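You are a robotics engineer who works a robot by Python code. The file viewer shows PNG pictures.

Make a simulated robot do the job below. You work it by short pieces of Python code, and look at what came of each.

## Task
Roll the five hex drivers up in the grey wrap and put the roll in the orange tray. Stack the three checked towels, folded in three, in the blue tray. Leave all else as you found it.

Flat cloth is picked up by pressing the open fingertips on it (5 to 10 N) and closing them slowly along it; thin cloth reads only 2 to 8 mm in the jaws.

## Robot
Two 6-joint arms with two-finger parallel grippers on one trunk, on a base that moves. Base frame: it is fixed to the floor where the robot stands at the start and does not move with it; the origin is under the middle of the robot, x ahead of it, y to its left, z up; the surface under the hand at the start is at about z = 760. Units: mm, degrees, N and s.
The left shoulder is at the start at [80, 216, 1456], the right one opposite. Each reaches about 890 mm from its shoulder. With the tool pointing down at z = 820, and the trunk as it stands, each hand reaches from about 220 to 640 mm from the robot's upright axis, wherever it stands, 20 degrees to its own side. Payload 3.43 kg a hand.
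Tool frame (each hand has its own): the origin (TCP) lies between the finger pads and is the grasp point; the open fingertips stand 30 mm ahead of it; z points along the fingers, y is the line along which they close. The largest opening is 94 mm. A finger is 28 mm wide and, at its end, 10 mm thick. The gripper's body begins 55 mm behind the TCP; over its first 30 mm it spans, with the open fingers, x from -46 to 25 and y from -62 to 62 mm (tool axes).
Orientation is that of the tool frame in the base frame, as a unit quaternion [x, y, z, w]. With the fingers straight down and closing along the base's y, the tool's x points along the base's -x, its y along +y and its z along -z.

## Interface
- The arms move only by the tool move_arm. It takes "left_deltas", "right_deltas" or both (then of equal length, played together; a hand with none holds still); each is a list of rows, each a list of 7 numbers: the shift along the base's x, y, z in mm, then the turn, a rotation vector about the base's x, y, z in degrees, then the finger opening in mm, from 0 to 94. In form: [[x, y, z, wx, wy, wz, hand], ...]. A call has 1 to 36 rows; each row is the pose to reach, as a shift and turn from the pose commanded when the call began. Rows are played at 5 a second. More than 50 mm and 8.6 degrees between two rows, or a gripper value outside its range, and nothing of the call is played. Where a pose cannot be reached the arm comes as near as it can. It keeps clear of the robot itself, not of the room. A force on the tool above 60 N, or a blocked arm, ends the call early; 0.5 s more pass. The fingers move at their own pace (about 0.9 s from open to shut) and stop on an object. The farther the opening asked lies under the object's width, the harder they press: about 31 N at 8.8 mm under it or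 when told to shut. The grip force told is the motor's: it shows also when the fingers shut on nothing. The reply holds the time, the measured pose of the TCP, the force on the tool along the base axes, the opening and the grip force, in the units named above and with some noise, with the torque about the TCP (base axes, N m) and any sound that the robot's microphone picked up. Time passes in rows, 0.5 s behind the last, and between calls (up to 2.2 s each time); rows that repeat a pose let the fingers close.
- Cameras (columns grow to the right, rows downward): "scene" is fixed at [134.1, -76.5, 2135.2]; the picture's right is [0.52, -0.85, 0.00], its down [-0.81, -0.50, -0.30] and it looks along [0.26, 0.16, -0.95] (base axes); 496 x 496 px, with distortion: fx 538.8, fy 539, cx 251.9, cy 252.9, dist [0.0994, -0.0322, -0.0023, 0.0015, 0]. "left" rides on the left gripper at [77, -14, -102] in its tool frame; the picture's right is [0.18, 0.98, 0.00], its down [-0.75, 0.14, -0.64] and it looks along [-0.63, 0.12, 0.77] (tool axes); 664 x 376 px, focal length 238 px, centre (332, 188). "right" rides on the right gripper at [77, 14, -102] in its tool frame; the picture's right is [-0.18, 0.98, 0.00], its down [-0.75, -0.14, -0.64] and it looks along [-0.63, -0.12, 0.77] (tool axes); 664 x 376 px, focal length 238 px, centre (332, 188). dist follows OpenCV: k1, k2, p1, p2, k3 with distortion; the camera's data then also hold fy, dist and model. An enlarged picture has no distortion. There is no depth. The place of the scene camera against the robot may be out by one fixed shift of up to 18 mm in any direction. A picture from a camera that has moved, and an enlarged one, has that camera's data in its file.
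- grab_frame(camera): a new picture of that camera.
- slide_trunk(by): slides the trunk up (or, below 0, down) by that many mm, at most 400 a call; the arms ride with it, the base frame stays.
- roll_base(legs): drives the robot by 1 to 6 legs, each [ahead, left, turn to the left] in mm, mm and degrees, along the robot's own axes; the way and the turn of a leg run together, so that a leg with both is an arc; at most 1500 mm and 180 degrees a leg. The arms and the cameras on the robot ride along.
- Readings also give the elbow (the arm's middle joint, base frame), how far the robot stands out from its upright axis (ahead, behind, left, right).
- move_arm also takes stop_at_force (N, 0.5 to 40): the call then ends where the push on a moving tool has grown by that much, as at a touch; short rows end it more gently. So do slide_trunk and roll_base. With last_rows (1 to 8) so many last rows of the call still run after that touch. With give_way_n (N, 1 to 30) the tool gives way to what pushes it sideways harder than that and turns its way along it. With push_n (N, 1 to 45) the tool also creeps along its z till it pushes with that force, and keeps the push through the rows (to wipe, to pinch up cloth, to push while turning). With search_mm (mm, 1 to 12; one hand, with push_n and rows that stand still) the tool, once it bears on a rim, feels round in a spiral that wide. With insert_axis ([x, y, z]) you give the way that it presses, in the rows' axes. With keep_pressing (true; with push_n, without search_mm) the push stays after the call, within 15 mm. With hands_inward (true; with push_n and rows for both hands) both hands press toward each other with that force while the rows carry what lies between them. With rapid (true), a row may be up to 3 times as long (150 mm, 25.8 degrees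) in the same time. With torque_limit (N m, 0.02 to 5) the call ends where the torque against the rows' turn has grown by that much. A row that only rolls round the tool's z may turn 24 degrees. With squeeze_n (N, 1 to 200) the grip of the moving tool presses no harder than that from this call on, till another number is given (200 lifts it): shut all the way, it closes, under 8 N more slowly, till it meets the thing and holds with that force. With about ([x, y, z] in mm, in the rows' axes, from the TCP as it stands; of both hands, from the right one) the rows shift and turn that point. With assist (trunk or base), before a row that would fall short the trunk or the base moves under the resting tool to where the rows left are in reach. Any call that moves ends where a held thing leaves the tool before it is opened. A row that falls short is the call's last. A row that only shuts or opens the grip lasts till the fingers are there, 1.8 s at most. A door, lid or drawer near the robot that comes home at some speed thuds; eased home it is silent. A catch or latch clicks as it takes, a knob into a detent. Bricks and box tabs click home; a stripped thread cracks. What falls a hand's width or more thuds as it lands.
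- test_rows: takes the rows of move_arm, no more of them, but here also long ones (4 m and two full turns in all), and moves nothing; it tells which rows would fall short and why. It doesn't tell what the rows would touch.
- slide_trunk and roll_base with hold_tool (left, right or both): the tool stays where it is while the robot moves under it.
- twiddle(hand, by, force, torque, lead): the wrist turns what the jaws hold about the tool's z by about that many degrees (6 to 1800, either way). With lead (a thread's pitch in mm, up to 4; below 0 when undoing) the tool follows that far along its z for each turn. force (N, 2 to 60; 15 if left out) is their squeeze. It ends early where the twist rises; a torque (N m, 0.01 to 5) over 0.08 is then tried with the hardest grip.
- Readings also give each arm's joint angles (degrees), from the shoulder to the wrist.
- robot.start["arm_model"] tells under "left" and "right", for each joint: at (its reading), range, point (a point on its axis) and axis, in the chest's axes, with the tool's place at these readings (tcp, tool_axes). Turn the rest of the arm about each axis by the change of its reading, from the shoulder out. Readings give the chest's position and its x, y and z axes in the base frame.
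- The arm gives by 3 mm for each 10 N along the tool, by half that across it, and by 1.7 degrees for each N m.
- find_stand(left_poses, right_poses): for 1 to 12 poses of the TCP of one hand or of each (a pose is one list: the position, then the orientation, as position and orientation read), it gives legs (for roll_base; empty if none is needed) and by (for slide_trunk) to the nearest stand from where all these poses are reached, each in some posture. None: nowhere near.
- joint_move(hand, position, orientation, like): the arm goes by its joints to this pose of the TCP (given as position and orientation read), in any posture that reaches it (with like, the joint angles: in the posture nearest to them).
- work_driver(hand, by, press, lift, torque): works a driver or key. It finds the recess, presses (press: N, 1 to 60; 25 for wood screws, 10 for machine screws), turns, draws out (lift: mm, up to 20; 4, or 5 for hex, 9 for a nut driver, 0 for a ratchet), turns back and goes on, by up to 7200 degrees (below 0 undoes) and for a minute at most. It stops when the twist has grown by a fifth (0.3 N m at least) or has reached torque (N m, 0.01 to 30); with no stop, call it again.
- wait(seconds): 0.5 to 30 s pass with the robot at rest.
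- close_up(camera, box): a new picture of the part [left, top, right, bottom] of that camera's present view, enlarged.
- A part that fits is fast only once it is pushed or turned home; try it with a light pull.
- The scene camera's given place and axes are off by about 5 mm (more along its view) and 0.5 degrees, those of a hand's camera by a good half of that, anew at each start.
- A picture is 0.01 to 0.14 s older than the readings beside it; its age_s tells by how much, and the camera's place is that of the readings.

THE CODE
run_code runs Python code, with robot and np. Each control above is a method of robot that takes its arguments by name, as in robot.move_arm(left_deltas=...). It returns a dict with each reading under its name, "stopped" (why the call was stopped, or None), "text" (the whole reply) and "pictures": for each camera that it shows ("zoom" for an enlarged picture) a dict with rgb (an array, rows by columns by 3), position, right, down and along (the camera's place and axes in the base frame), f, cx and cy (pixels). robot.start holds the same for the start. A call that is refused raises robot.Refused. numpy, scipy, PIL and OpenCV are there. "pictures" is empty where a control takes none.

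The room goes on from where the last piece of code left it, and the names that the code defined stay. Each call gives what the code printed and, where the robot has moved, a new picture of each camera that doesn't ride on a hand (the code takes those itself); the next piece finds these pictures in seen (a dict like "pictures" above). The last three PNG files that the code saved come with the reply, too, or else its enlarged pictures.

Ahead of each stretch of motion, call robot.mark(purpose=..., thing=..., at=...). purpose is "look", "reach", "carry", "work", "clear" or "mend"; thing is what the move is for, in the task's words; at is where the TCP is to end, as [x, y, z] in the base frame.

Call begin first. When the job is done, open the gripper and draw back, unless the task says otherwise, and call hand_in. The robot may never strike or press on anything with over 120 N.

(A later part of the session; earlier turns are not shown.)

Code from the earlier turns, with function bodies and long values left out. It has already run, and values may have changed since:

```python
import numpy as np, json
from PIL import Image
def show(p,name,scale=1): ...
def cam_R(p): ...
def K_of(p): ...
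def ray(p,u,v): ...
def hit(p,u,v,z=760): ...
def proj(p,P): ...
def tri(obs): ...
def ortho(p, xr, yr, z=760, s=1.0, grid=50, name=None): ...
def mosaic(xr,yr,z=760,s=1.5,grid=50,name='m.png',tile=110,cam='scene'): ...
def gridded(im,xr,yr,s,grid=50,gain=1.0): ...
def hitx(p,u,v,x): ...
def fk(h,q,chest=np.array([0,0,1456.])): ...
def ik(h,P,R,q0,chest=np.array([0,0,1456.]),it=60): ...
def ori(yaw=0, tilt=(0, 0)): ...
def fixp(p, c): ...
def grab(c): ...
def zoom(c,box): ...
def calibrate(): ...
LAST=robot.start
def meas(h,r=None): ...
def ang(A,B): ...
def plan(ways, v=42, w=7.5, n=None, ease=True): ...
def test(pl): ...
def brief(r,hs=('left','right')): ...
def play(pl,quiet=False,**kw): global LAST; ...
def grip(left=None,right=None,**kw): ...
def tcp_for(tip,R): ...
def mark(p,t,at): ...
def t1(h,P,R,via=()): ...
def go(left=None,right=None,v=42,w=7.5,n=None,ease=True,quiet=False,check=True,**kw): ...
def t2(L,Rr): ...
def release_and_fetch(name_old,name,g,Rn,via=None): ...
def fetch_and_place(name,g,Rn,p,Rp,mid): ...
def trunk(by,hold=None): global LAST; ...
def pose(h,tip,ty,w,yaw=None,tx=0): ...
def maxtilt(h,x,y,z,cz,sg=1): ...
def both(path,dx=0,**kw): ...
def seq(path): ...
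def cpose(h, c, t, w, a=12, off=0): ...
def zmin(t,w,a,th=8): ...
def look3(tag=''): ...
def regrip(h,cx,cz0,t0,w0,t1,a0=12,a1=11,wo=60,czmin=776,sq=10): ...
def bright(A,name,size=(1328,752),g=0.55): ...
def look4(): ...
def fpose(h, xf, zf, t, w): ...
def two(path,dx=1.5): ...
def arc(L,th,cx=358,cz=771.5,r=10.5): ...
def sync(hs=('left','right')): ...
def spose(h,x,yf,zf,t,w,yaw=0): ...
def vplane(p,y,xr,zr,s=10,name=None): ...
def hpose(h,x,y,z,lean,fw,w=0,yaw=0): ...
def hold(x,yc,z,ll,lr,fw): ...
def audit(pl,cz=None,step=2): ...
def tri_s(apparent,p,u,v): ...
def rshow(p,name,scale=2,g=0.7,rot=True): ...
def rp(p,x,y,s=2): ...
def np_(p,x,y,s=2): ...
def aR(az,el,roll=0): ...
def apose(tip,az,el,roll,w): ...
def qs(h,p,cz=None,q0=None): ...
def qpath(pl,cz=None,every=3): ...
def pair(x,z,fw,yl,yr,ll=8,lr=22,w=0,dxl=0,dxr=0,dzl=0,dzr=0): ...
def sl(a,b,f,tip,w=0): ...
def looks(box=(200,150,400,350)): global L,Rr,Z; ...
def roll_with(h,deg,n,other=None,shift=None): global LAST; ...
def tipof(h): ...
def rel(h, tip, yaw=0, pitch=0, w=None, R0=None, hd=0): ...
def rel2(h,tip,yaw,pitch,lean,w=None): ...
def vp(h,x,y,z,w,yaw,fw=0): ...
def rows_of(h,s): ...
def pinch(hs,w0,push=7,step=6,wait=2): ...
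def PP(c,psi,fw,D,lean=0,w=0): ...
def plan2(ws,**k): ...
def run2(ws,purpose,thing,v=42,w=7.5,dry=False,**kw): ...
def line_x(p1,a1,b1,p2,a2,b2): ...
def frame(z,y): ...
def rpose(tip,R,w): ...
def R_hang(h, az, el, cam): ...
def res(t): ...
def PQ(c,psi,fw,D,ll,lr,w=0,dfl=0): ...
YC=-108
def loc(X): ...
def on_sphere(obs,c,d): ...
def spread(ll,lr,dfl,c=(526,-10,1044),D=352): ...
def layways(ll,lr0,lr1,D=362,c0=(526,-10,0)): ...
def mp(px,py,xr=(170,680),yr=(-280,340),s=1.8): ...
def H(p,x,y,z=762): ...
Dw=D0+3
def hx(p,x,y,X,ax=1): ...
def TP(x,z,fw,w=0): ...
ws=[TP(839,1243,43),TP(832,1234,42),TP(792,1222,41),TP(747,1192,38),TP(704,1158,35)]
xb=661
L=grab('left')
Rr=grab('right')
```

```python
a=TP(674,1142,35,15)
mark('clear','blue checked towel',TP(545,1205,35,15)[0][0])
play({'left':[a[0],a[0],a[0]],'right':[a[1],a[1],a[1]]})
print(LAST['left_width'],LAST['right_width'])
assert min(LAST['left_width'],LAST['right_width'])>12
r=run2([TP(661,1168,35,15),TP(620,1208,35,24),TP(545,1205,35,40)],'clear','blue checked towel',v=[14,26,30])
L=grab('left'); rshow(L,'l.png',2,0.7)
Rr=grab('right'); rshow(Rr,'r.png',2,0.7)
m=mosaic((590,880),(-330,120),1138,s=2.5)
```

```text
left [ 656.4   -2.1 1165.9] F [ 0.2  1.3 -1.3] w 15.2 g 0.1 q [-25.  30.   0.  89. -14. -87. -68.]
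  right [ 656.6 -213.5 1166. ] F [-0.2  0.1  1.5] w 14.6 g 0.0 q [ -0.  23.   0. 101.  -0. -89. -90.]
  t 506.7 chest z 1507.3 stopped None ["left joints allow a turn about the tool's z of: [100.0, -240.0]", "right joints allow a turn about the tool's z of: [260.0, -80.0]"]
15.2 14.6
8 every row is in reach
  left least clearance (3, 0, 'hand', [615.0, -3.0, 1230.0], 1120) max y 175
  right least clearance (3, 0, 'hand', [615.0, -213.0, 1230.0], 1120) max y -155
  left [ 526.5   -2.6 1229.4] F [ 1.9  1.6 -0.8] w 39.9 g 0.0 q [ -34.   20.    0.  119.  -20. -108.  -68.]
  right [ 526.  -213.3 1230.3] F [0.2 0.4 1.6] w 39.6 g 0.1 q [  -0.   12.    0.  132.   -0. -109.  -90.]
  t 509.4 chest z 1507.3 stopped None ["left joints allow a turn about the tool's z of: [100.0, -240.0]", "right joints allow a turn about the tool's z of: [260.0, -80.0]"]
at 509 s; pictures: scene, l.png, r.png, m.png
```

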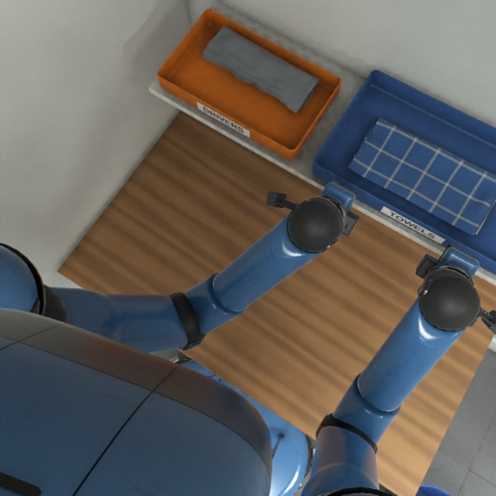

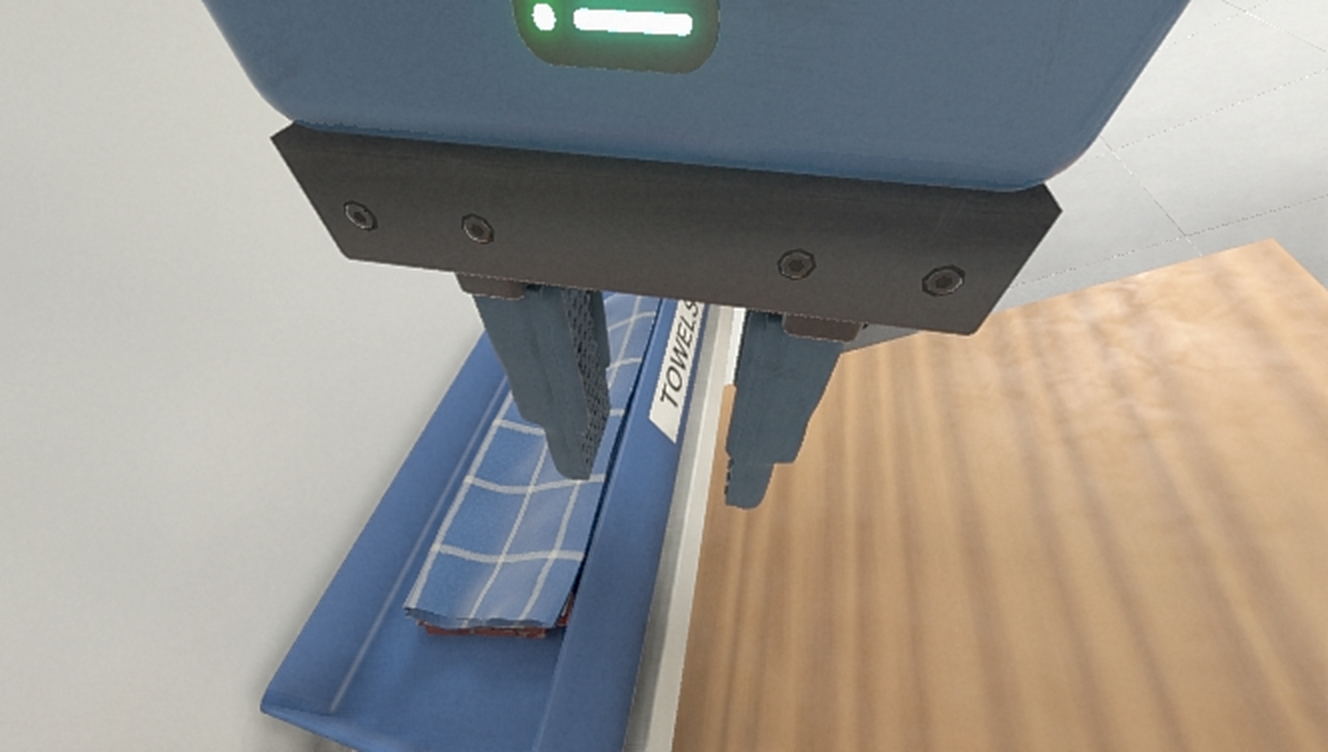

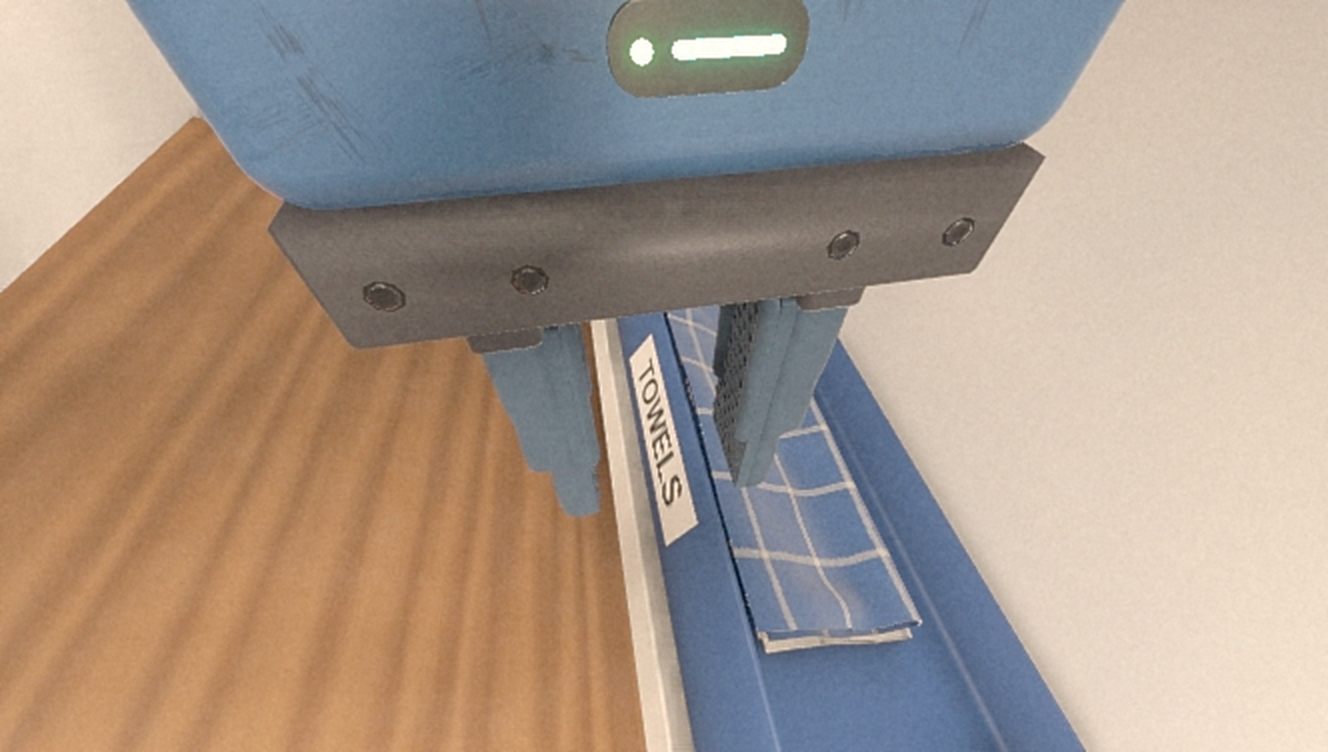

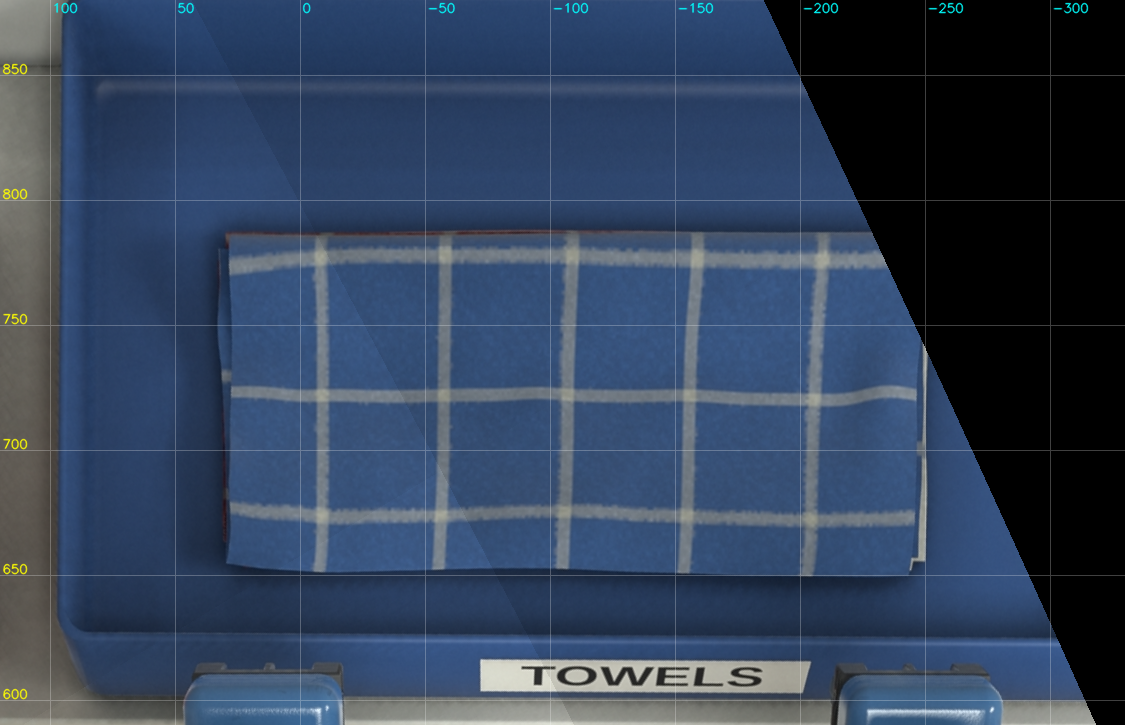

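```python
Lz=zoom('left',(360,35,480,110)); rshow(Lz,'lz.png',2,0.6)
Rz=zoom('right',(190,35,310,110)); rshow(Rz,'r.png',2,0.6)
Z=zoom('scene',(140,0,350,170)); rshow(Z,'z.png',2,0.8,False)
```

```text
at 509 s; pictures: lz.png, r.png, z.png
```

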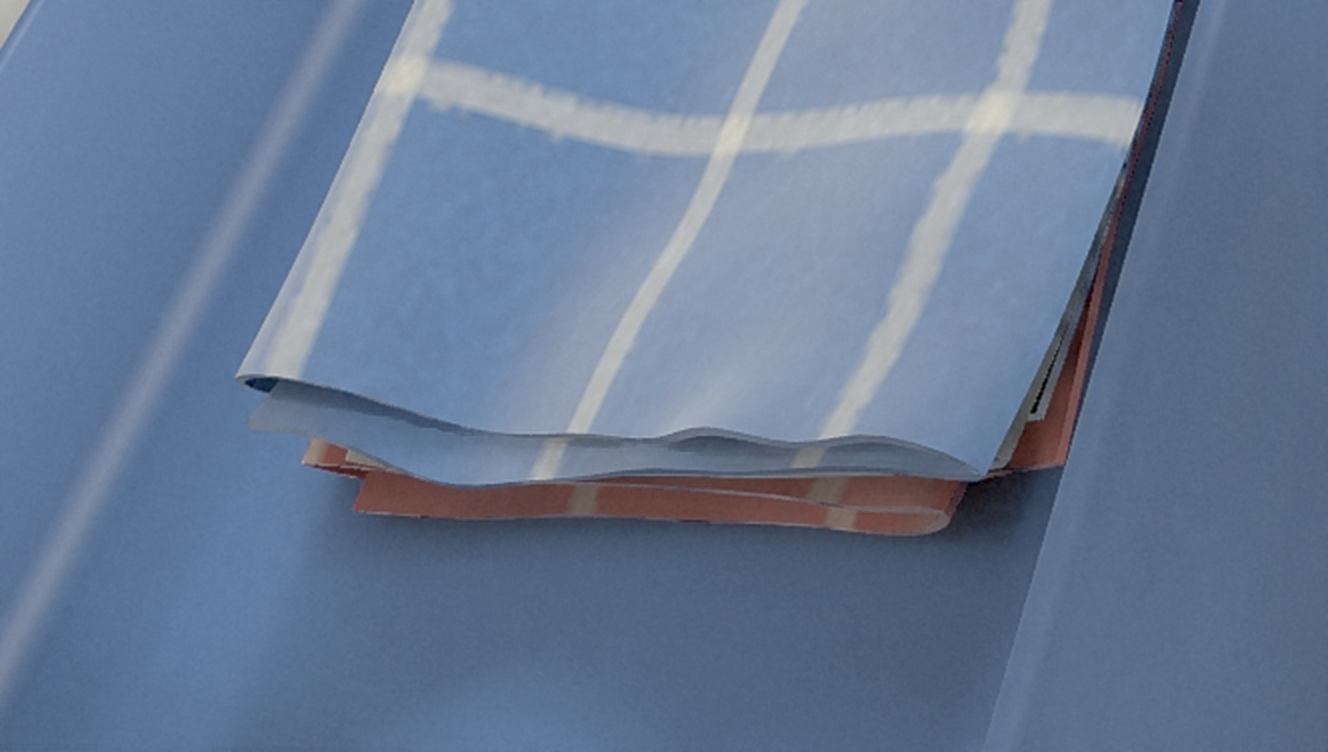

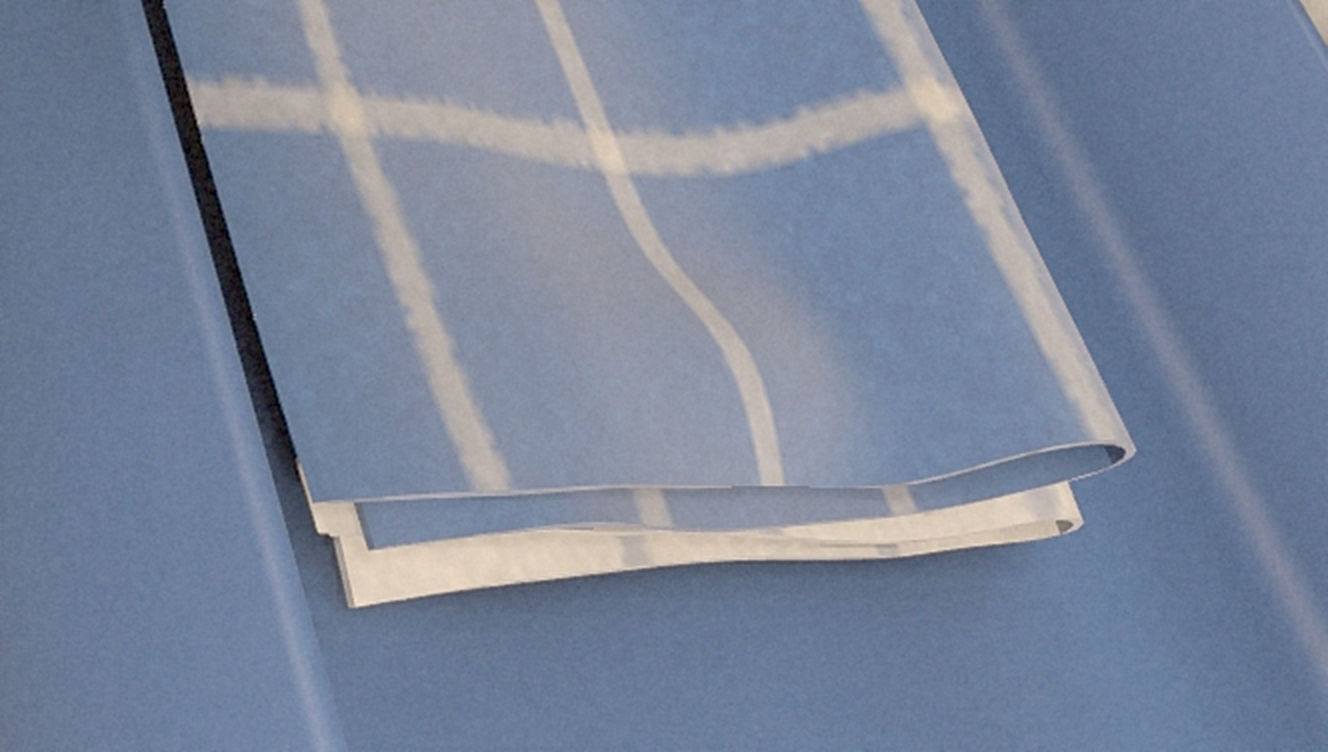

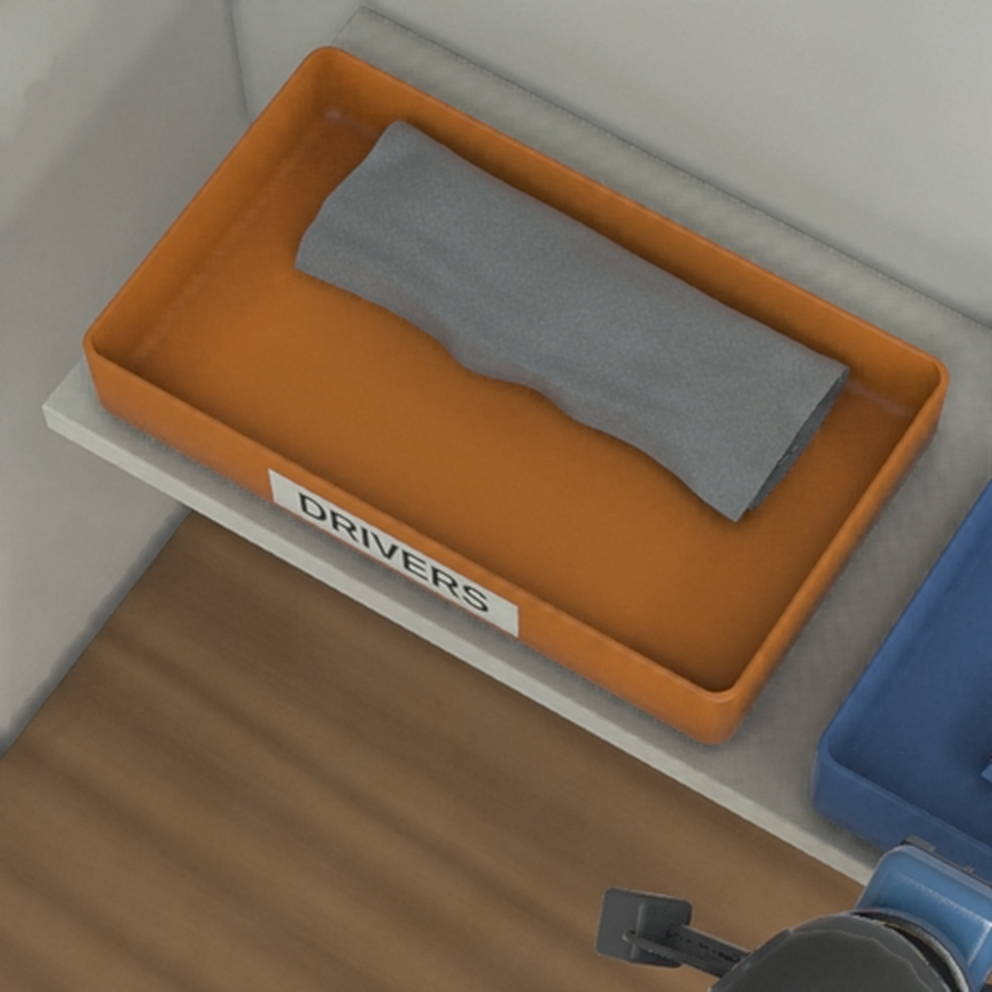

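```python
r=run2([TP(460,1130,30,60)],'clear','blue checked towel',v=32)
s0=robot.start['pictures']['scene']['rgb'];s1=robot.grab_frame(camera='scene')['pictures']['scene']['rgb']
im=np.concatenate([s0,s1],1).astype(np.uint8);Image.fromarray(im).resize((im.shape[1]*3//2,im.shape[0]*3//2),Image.LANCZOS).save('cmp.png')
L=grab('left'); rshow(L,'l.png',2,0.7)
Rr=grab('right'); rshow(Rr,'r.png',2,0.7)
```

```text
5 every row is in reach
  left least clearance (114, 0, 'hand', [477.0, -3.0, 1277.0], 1120) max y 214
  right least clearance (114, 0, 'hand', [477.0, -213.0, 1277.0], 1120) max y -155
  left [ 444.4   -2.7 1155.6] F [ 0.2  1.2 -0.9] w 61.0 g 0.1 q [ -40.    6.    0.  125.  -19. -106.  -60.]
  right [ 444.5 -212.8 1155.9] F [-0.5 -0.5  1.1] w 60.8 g 0.0 q [  -1.   -5.    0.  138.   -0. -102.  -89.]
  t 512.1 chest z 1507.3 stopped None ["left joints allow a turn about the tool's z of: [110.0, -230.0]", "right joints allow a turn about the tool's z of: [260.0, -80.0]"]
at 512 s; pictures: scene, cmp.png, l.png, r.png
```

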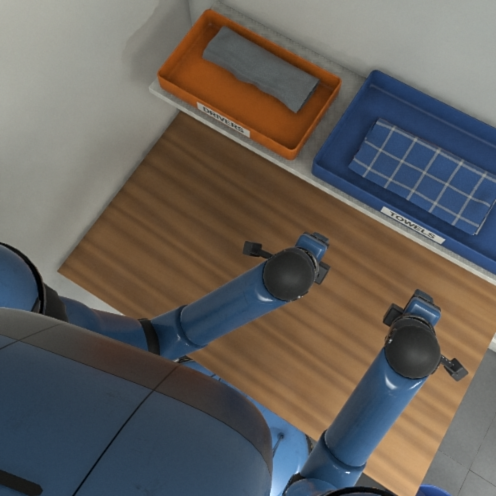

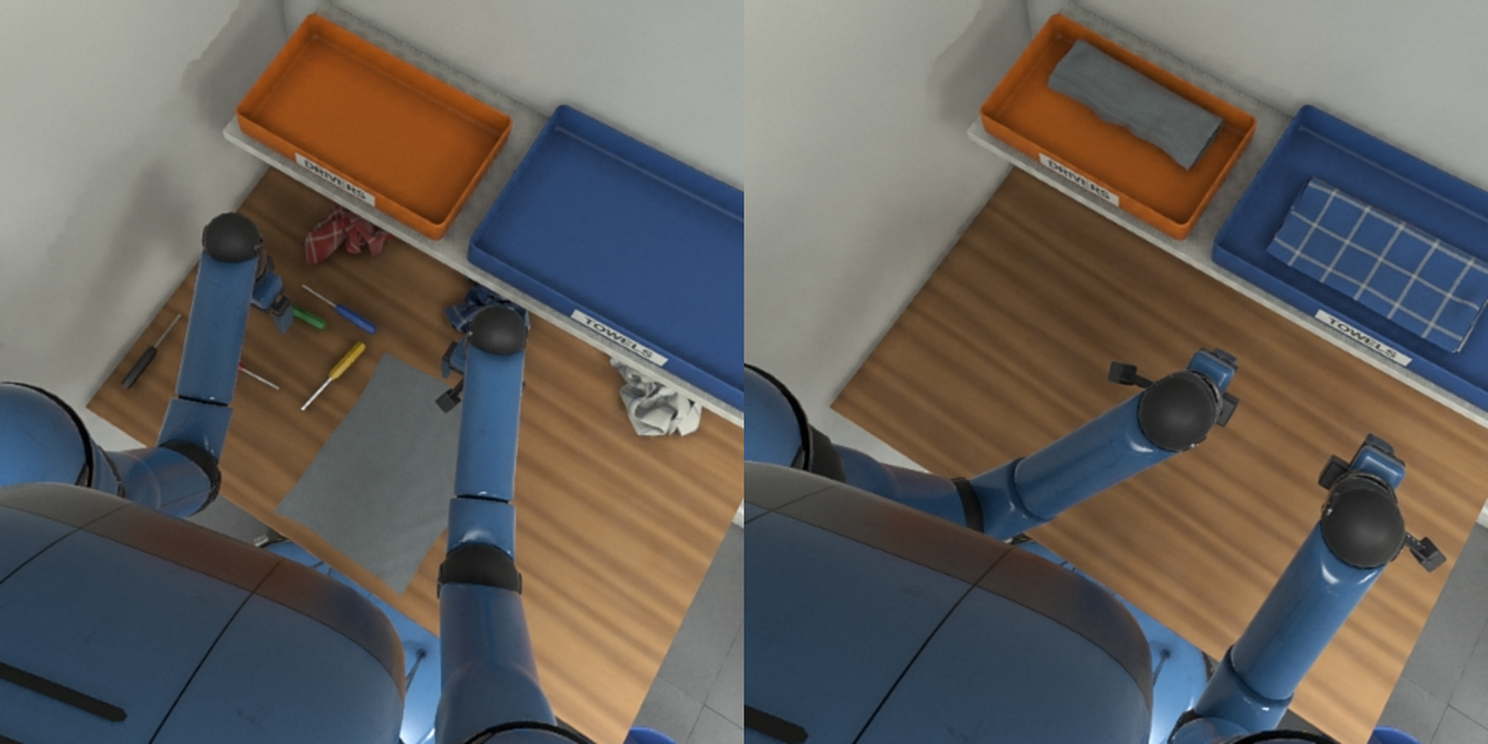

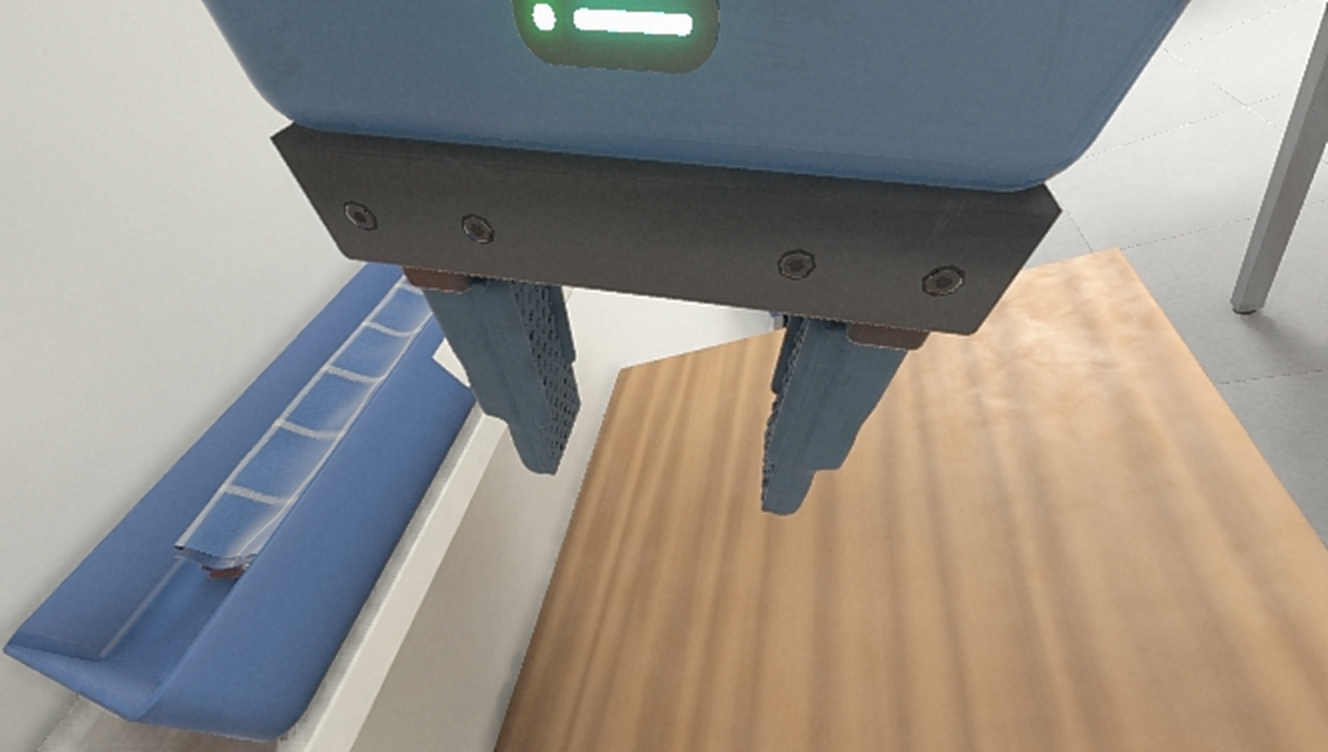

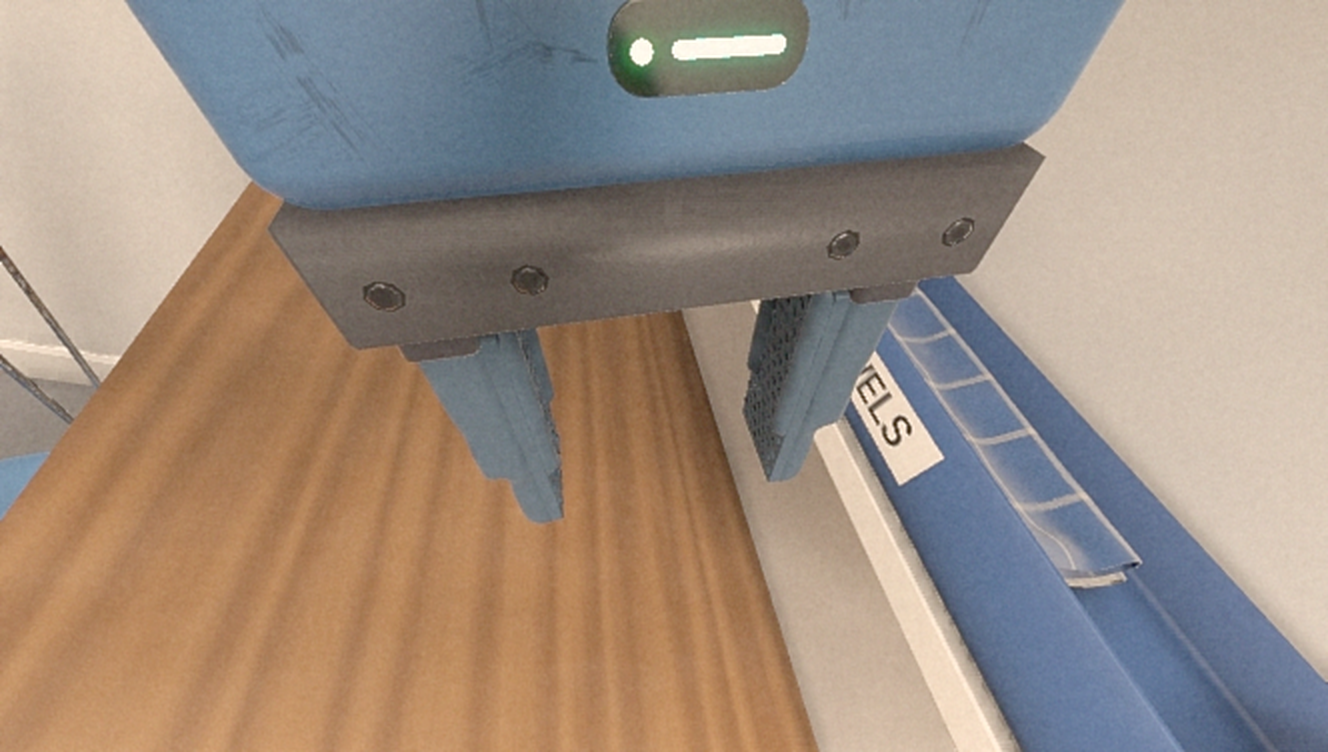

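Request:
hand_in()

```text
Handed in.
```

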